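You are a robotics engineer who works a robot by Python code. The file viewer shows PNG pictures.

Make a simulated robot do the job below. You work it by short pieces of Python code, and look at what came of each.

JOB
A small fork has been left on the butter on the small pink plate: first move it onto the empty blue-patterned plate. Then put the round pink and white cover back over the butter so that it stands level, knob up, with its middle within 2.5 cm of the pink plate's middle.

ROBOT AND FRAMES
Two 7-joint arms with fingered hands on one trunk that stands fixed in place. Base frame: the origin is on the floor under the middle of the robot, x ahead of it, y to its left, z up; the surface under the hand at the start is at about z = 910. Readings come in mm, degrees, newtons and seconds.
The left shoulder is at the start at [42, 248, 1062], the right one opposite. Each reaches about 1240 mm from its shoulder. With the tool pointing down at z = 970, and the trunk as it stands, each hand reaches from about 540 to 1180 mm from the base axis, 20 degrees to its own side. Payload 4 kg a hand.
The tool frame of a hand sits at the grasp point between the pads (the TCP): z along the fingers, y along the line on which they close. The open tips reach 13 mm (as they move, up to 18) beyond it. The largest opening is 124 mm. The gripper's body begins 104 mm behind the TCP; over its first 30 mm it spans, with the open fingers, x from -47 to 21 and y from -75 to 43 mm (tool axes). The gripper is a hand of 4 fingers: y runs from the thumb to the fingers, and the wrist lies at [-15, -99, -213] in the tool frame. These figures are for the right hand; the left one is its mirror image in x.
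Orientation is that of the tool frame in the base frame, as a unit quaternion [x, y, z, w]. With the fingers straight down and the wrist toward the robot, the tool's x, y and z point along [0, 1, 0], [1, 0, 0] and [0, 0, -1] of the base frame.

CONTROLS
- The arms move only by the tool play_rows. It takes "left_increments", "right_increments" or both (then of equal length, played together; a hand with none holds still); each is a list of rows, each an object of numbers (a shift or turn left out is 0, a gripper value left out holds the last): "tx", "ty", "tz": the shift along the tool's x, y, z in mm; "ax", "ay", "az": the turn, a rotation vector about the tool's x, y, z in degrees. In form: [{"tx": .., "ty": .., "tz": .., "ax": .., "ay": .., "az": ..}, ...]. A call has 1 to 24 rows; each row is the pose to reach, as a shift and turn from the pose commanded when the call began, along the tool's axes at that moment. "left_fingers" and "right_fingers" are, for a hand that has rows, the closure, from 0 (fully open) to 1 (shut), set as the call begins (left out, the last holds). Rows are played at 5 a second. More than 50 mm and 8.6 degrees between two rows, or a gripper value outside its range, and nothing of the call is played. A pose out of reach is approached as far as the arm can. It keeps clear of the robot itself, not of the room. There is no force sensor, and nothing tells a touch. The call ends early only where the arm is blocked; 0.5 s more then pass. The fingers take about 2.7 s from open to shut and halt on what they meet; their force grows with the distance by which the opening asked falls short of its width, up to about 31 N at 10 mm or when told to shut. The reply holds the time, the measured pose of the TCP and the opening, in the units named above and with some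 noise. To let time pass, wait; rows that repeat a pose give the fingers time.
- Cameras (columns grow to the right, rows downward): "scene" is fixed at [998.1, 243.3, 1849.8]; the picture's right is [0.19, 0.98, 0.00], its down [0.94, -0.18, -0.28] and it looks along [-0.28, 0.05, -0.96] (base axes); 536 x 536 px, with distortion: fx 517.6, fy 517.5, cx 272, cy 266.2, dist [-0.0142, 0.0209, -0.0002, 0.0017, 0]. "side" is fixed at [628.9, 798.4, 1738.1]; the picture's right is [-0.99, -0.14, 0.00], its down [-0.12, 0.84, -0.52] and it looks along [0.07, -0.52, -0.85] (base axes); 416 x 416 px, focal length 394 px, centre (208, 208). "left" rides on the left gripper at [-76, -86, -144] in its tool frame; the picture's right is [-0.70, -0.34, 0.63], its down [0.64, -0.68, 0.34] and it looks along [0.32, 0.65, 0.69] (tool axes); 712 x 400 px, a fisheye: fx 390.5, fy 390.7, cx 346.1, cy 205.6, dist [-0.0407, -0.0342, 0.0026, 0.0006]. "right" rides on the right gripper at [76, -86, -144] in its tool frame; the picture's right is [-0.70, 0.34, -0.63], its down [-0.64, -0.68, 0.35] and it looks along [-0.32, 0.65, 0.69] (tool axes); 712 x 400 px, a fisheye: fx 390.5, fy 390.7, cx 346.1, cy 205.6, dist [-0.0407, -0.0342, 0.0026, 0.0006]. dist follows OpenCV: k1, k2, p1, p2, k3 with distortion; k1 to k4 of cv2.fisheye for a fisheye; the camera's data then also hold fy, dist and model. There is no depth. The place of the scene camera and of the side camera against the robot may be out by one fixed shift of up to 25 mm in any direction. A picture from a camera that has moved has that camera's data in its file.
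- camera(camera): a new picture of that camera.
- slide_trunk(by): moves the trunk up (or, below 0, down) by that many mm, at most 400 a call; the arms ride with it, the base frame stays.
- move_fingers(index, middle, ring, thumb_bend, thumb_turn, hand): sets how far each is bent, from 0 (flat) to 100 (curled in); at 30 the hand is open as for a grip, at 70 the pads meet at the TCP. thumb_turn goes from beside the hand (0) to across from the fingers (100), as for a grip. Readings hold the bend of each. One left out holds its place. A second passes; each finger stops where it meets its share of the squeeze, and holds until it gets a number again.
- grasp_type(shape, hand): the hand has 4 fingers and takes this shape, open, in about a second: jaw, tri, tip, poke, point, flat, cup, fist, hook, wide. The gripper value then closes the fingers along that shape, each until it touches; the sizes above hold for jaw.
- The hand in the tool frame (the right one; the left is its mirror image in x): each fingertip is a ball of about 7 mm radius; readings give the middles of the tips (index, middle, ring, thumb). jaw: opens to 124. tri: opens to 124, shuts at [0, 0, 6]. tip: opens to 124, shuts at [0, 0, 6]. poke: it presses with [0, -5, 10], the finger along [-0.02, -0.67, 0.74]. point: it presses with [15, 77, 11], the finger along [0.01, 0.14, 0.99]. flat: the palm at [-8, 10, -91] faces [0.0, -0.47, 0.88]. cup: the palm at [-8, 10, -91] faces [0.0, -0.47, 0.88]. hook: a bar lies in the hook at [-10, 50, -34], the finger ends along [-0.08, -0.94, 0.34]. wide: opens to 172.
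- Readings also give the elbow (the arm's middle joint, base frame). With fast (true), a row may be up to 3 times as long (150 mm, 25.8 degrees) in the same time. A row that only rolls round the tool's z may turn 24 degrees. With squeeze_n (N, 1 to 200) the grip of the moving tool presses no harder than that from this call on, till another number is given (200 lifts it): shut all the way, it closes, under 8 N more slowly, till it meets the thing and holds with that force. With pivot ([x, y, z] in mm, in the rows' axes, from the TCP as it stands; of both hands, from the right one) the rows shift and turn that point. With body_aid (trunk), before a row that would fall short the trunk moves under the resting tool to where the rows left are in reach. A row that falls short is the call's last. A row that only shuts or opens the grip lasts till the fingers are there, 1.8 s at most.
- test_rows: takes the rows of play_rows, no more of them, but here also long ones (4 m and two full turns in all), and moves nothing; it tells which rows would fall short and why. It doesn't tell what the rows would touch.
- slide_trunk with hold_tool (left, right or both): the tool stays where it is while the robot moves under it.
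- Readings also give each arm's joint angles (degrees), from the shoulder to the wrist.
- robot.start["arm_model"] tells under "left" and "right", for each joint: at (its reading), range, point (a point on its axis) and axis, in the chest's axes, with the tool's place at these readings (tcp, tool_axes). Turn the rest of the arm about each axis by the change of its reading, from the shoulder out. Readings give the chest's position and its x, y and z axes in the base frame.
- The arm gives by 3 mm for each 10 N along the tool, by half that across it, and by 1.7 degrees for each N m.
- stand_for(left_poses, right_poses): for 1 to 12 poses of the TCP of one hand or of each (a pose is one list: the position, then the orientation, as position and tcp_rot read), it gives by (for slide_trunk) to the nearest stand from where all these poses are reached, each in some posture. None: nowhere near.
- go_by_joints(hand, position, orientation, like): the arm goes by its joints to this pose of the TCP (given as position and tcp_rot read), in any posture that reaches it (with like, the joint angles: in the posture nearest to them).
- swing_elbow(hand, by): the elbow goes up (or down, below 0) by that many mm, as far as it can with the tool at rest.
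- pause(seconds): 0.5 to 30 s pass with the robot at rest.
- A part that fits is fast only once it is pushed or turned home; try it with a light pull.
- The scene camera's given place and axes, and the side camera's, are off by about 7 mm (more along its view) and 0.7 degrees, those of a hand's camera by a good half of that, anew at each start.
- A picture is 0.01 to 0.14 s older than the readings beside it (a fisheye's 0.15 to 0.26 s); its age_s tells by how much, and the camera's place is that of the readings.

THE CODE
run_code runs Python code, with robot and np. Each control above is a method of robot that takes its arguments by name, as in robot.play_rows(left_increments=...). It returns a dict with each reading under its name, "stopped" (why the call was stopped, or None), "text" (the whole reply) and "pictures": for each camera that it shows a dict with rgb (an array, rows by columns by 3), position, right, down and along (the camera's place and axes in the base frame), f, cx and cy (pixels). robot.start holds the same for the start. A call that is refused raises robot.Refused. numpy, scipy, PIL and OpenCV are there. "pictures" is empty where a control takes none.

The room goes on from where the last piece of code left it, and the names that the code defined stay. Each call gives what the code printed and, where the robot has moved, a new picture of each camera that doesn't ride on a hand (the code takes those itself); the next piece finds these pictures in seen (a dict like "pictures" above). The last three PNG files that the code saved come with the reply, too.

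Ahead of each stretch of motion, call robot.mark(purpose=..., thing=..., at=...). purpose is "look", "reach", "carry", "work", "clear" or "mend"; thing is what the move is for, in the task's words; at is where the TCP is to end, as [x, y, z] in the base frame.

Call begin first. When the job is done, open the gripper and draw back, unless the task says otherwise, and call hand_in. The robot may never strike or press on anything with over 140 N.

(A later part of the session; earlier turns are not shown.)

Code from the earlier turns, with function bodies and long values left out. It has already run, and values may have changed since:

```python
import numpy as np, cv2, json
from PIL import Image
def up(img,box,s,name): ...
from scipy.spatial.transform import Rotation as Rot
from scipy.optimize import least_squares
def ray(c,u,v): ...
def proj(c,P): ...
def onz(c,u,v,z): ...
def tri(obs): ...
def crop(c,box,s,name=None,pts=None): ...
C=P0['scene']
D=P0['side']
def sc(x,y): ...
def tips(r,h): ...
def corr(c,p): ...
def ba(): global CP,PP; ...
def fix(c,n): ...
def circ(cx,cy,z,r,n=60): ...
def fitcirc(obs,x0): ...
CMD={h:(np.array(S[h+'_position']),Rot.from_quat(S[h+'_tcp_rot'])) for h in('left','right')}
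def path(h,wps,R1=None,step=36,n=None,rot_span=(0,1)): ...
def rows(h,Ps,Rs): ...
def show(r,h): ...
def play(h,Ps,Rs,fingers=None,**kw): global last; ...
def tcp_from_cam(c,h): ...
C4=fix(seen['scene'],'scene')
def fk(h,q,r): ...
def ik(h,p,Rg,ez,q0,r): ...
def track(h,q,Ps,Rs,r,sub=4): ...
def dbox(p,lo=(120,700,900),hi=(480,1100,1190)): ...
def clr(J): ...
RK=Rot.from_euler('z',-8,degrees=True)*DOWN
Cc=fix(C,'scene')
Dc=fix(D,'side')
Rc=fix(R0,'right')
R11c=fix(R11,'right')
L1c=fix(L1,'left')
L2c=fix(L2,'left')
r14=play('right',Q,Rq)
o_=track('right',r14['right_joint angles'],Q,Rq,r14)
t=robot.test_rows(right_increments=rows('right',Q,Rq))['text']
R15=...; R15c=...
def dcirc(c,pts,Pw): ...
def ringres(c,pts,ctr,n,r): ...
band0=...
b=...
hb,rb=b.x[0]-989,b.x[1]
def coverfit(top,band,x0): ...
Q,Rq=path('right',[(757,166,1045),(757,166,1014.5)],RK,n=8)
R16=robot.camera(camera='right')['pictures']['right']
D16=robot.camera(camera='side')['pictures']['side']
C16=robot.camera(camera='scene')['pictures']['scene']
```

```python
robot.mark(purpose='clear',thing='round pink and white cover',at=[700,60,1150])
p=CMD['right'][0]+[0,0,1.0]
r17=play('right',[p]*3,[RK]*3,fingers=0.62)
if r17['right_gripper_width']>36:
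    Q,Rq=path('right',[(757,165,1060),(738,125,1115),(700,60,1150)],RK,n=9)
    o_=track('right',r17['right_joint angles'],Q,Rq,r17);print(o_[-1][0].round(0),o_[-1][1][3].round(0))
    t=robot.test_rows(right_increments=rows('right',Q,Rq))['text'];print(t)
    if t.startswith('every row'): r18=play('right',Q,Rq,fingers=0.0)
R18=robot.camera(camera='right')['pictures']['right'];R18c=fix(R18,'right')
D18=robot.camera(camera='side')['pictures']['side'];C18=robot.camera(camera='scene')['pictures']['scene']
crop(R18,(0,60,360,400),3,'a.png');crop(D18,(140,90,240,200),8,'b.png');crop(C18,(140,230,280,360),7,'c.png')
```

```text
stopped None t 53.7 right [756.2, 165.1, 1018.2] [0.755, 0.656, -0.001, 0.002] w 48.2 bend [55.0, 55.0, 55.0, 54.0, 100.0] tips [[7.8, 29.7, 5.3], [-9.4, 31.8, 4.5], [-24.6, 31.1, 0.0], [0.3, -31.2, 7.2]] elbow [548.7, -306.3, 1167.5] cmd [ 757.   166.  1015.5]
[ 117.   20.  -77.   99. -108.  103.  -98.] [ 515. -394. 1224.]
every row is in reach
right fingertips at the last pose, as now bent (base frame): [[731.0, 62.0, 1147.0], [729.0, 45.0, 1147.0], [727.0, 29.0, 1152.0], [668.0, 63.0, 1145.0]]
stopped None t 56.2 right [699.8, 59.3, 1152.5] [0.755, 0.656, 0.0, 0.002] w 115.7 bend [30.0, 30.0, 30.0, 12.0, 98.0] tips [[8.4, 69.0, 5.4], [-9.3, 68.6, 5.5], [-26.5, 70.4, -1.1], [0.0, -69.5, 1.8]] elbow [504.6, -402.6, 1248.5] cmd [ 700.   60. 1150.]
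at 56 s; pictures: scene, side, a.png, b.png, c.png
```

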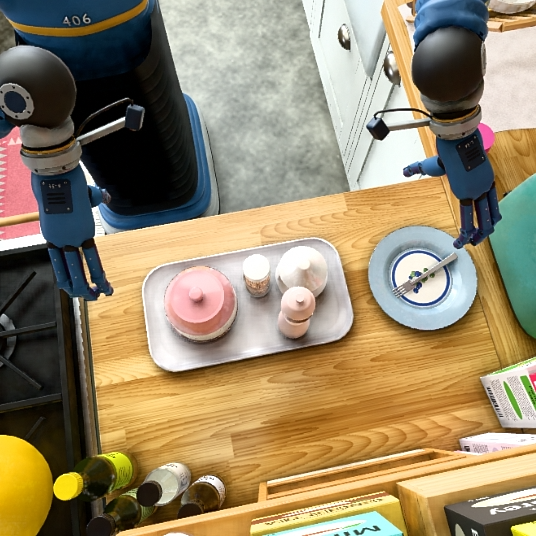

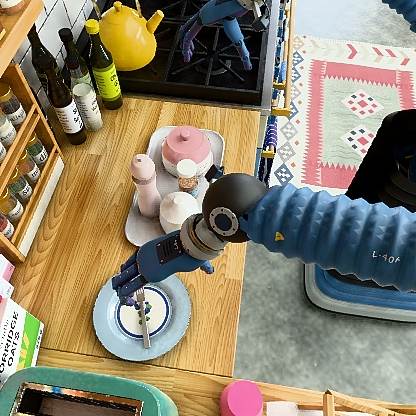

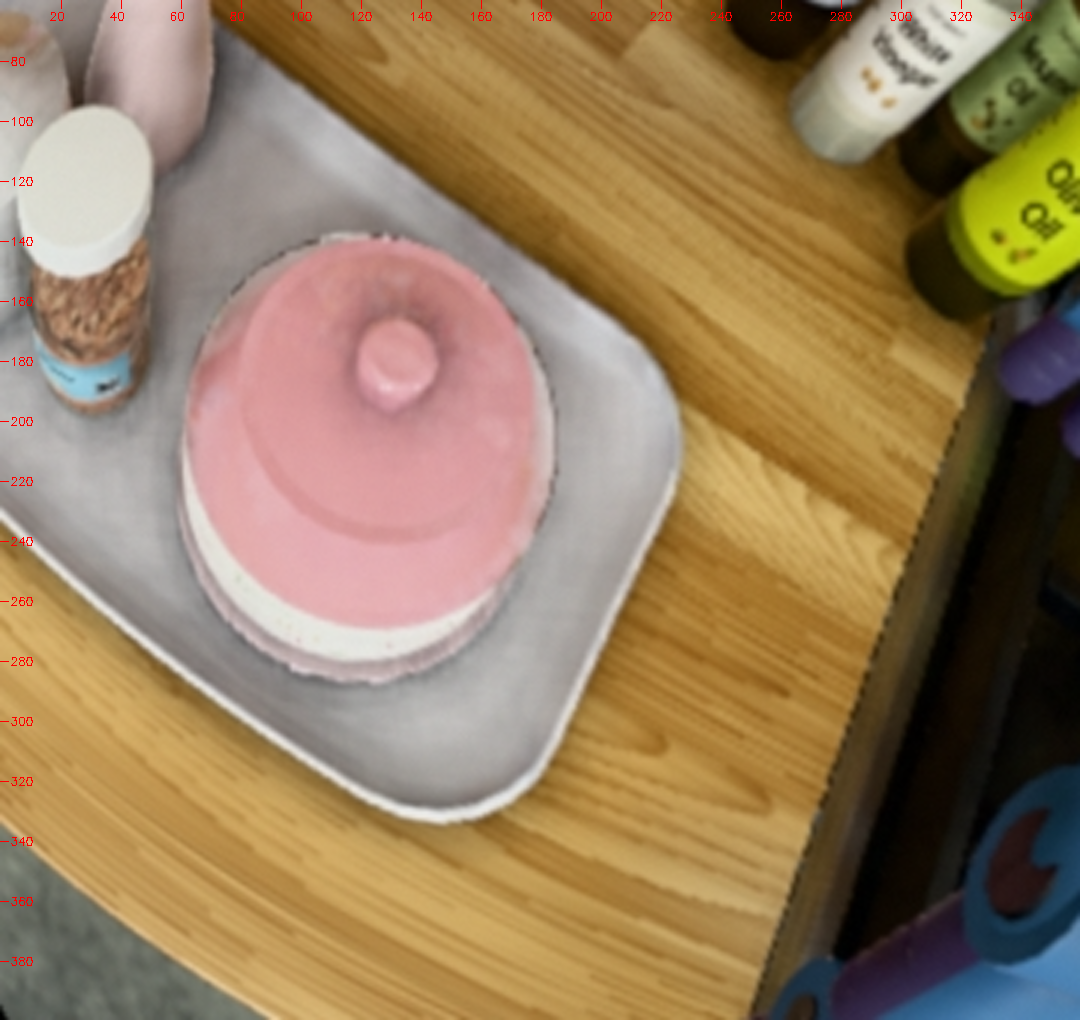

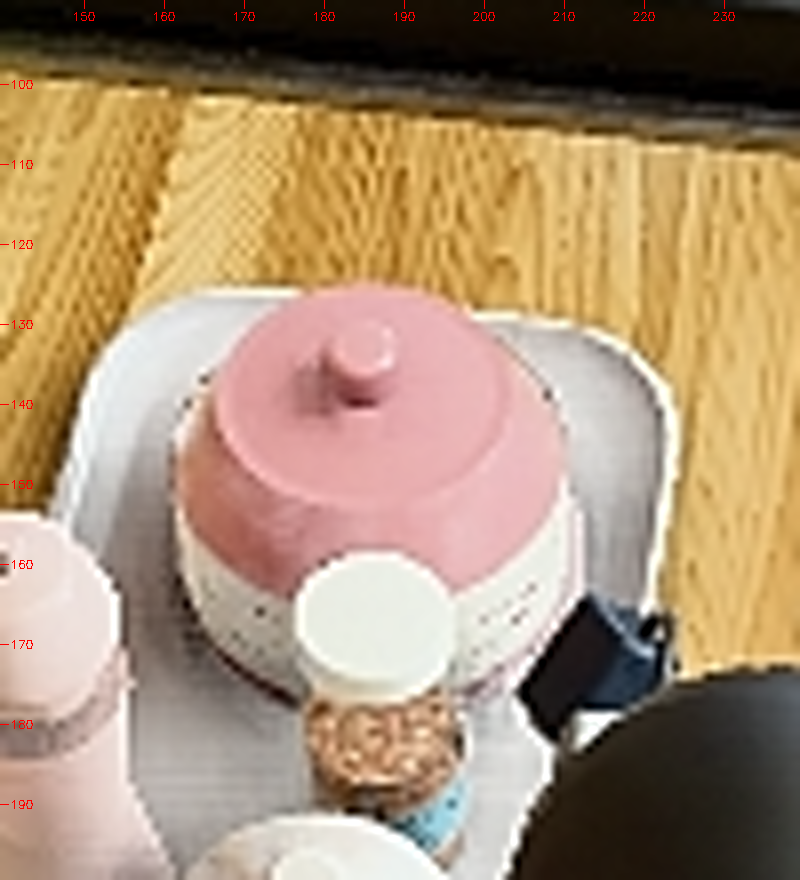

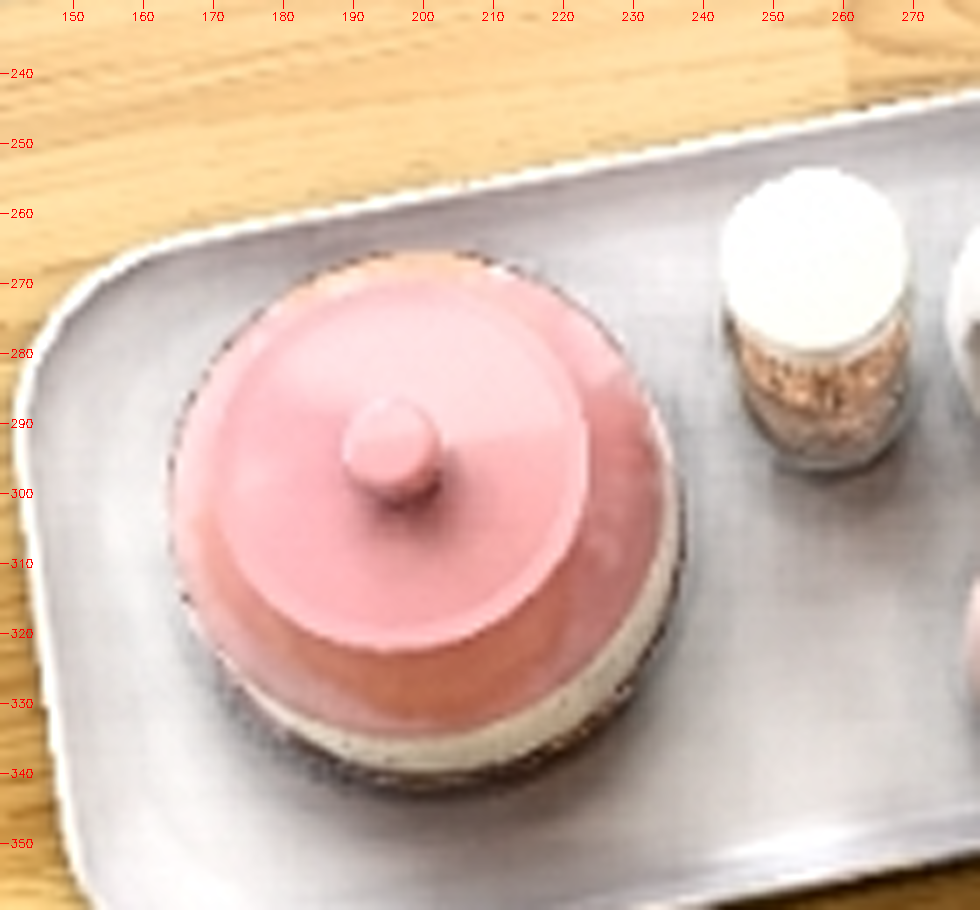

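```python
print('knob',tri([(Cc,195.3,293.3),(Dc,184.5,132.7),(R18c,132,177.5)]))
xc=coverfit([(R18c,[(79.5,190),(130,241),(177.5,200),(128,139.5),(97,228)]),(Dc,[(185,153),(166.5,140),(203.5,139),(185,125)]),(Cc,[(223.8,295),(196,322.5),(170,297),(197,269.7)])],
 [(R18c,[(125,269),(85,251),(65,218),(155,262)]),(Dc,[(170,161),(200,162)]),(Cc,[(200,335),(234,300),(222,324)])],[760,163,1000,0,0])
Image.fromarray(np.hstack([C['rgb'],C18['rgb']])).resize((1608,804)).save('a.png')
a=crop(D,(200,340,416,416),5);b=crop(D18,(200,340,416,416),5);Image.fromarray(np.vstack([a,b])).save('b.png')
a=crop(C4,(370,0,536,140),4);b=crop(C18,(370,0,536,140),4);Image.fromarray(np.hstack([a,b])).save('c.png')
```

```text
knob (array([ 761.4,  164.9, 1019.2]), [0.5, 0.8, 1.1])
top centre [761.  164.5 999.5] tilt [-0.8 -0.2] bottom centre [761.3 163.4 921.5] res [ 0.4  0.1 -0.4 -0.5  0.6  0.3  1.1 -0.2 -1.3  0.8  0.9 -0.2  0.8 -0.8
 -1.6 -1.3 -1.1 -1.5  0.2 -0.5 -1.1 -2.7]
at 56 s; pictures: a.png, b.png, c.png
```

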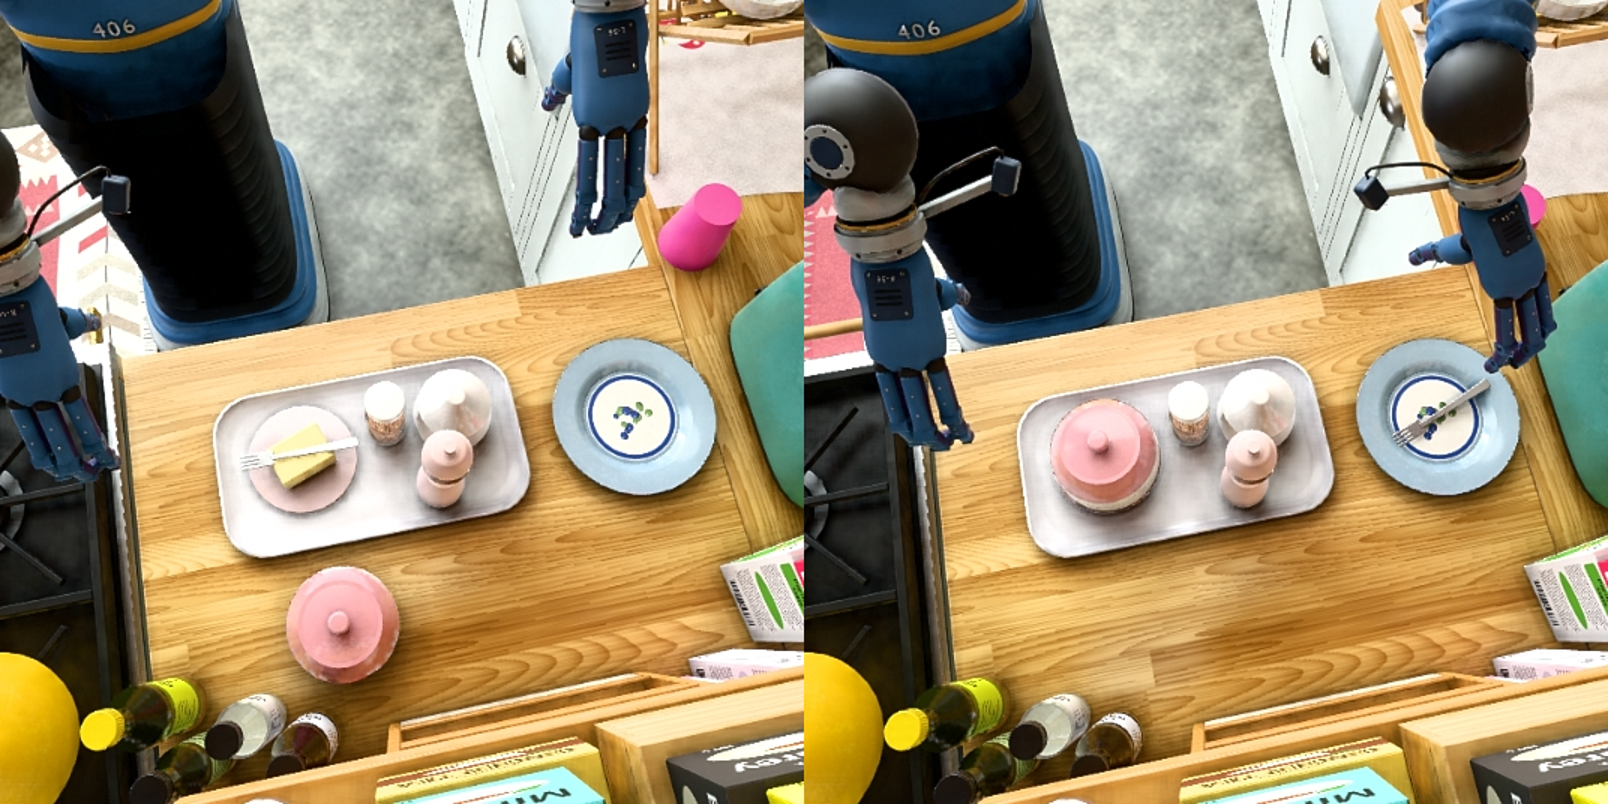

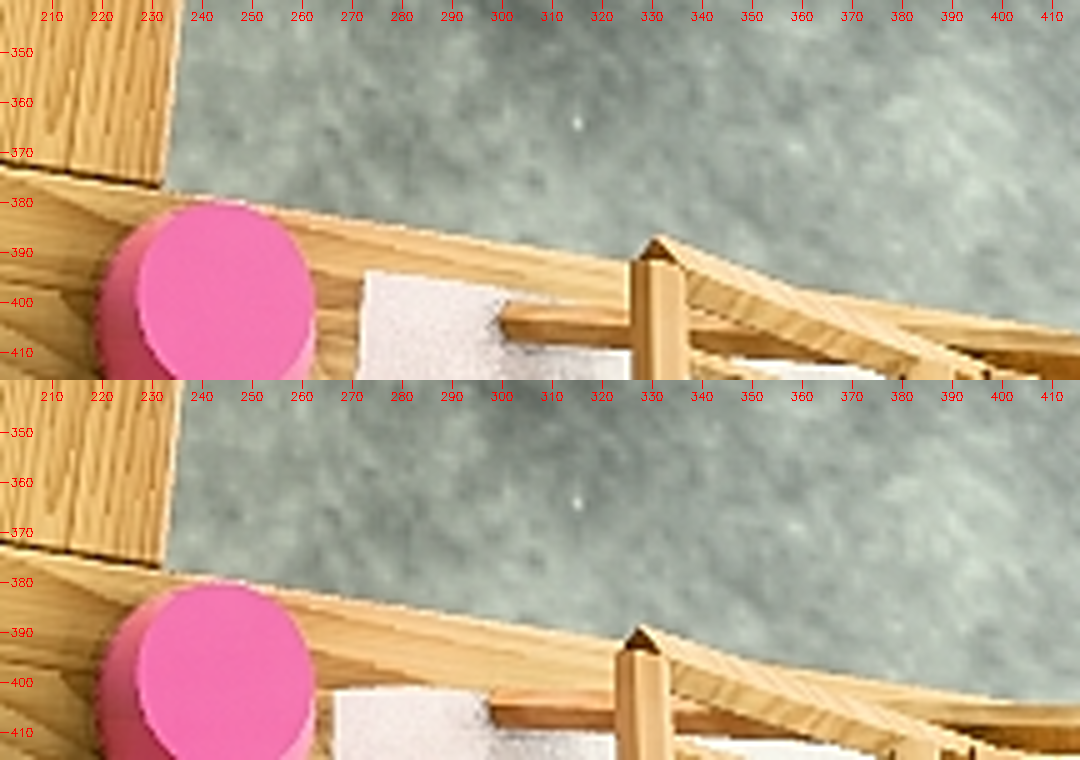

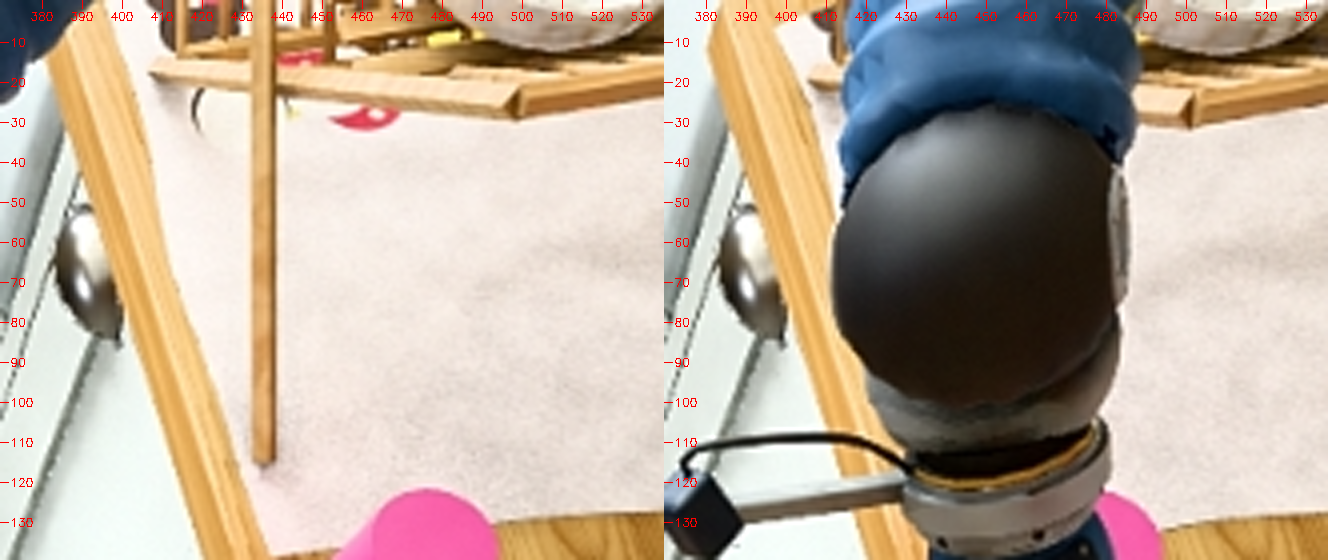

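Request:
hand_in()

```text
Handed in.
```

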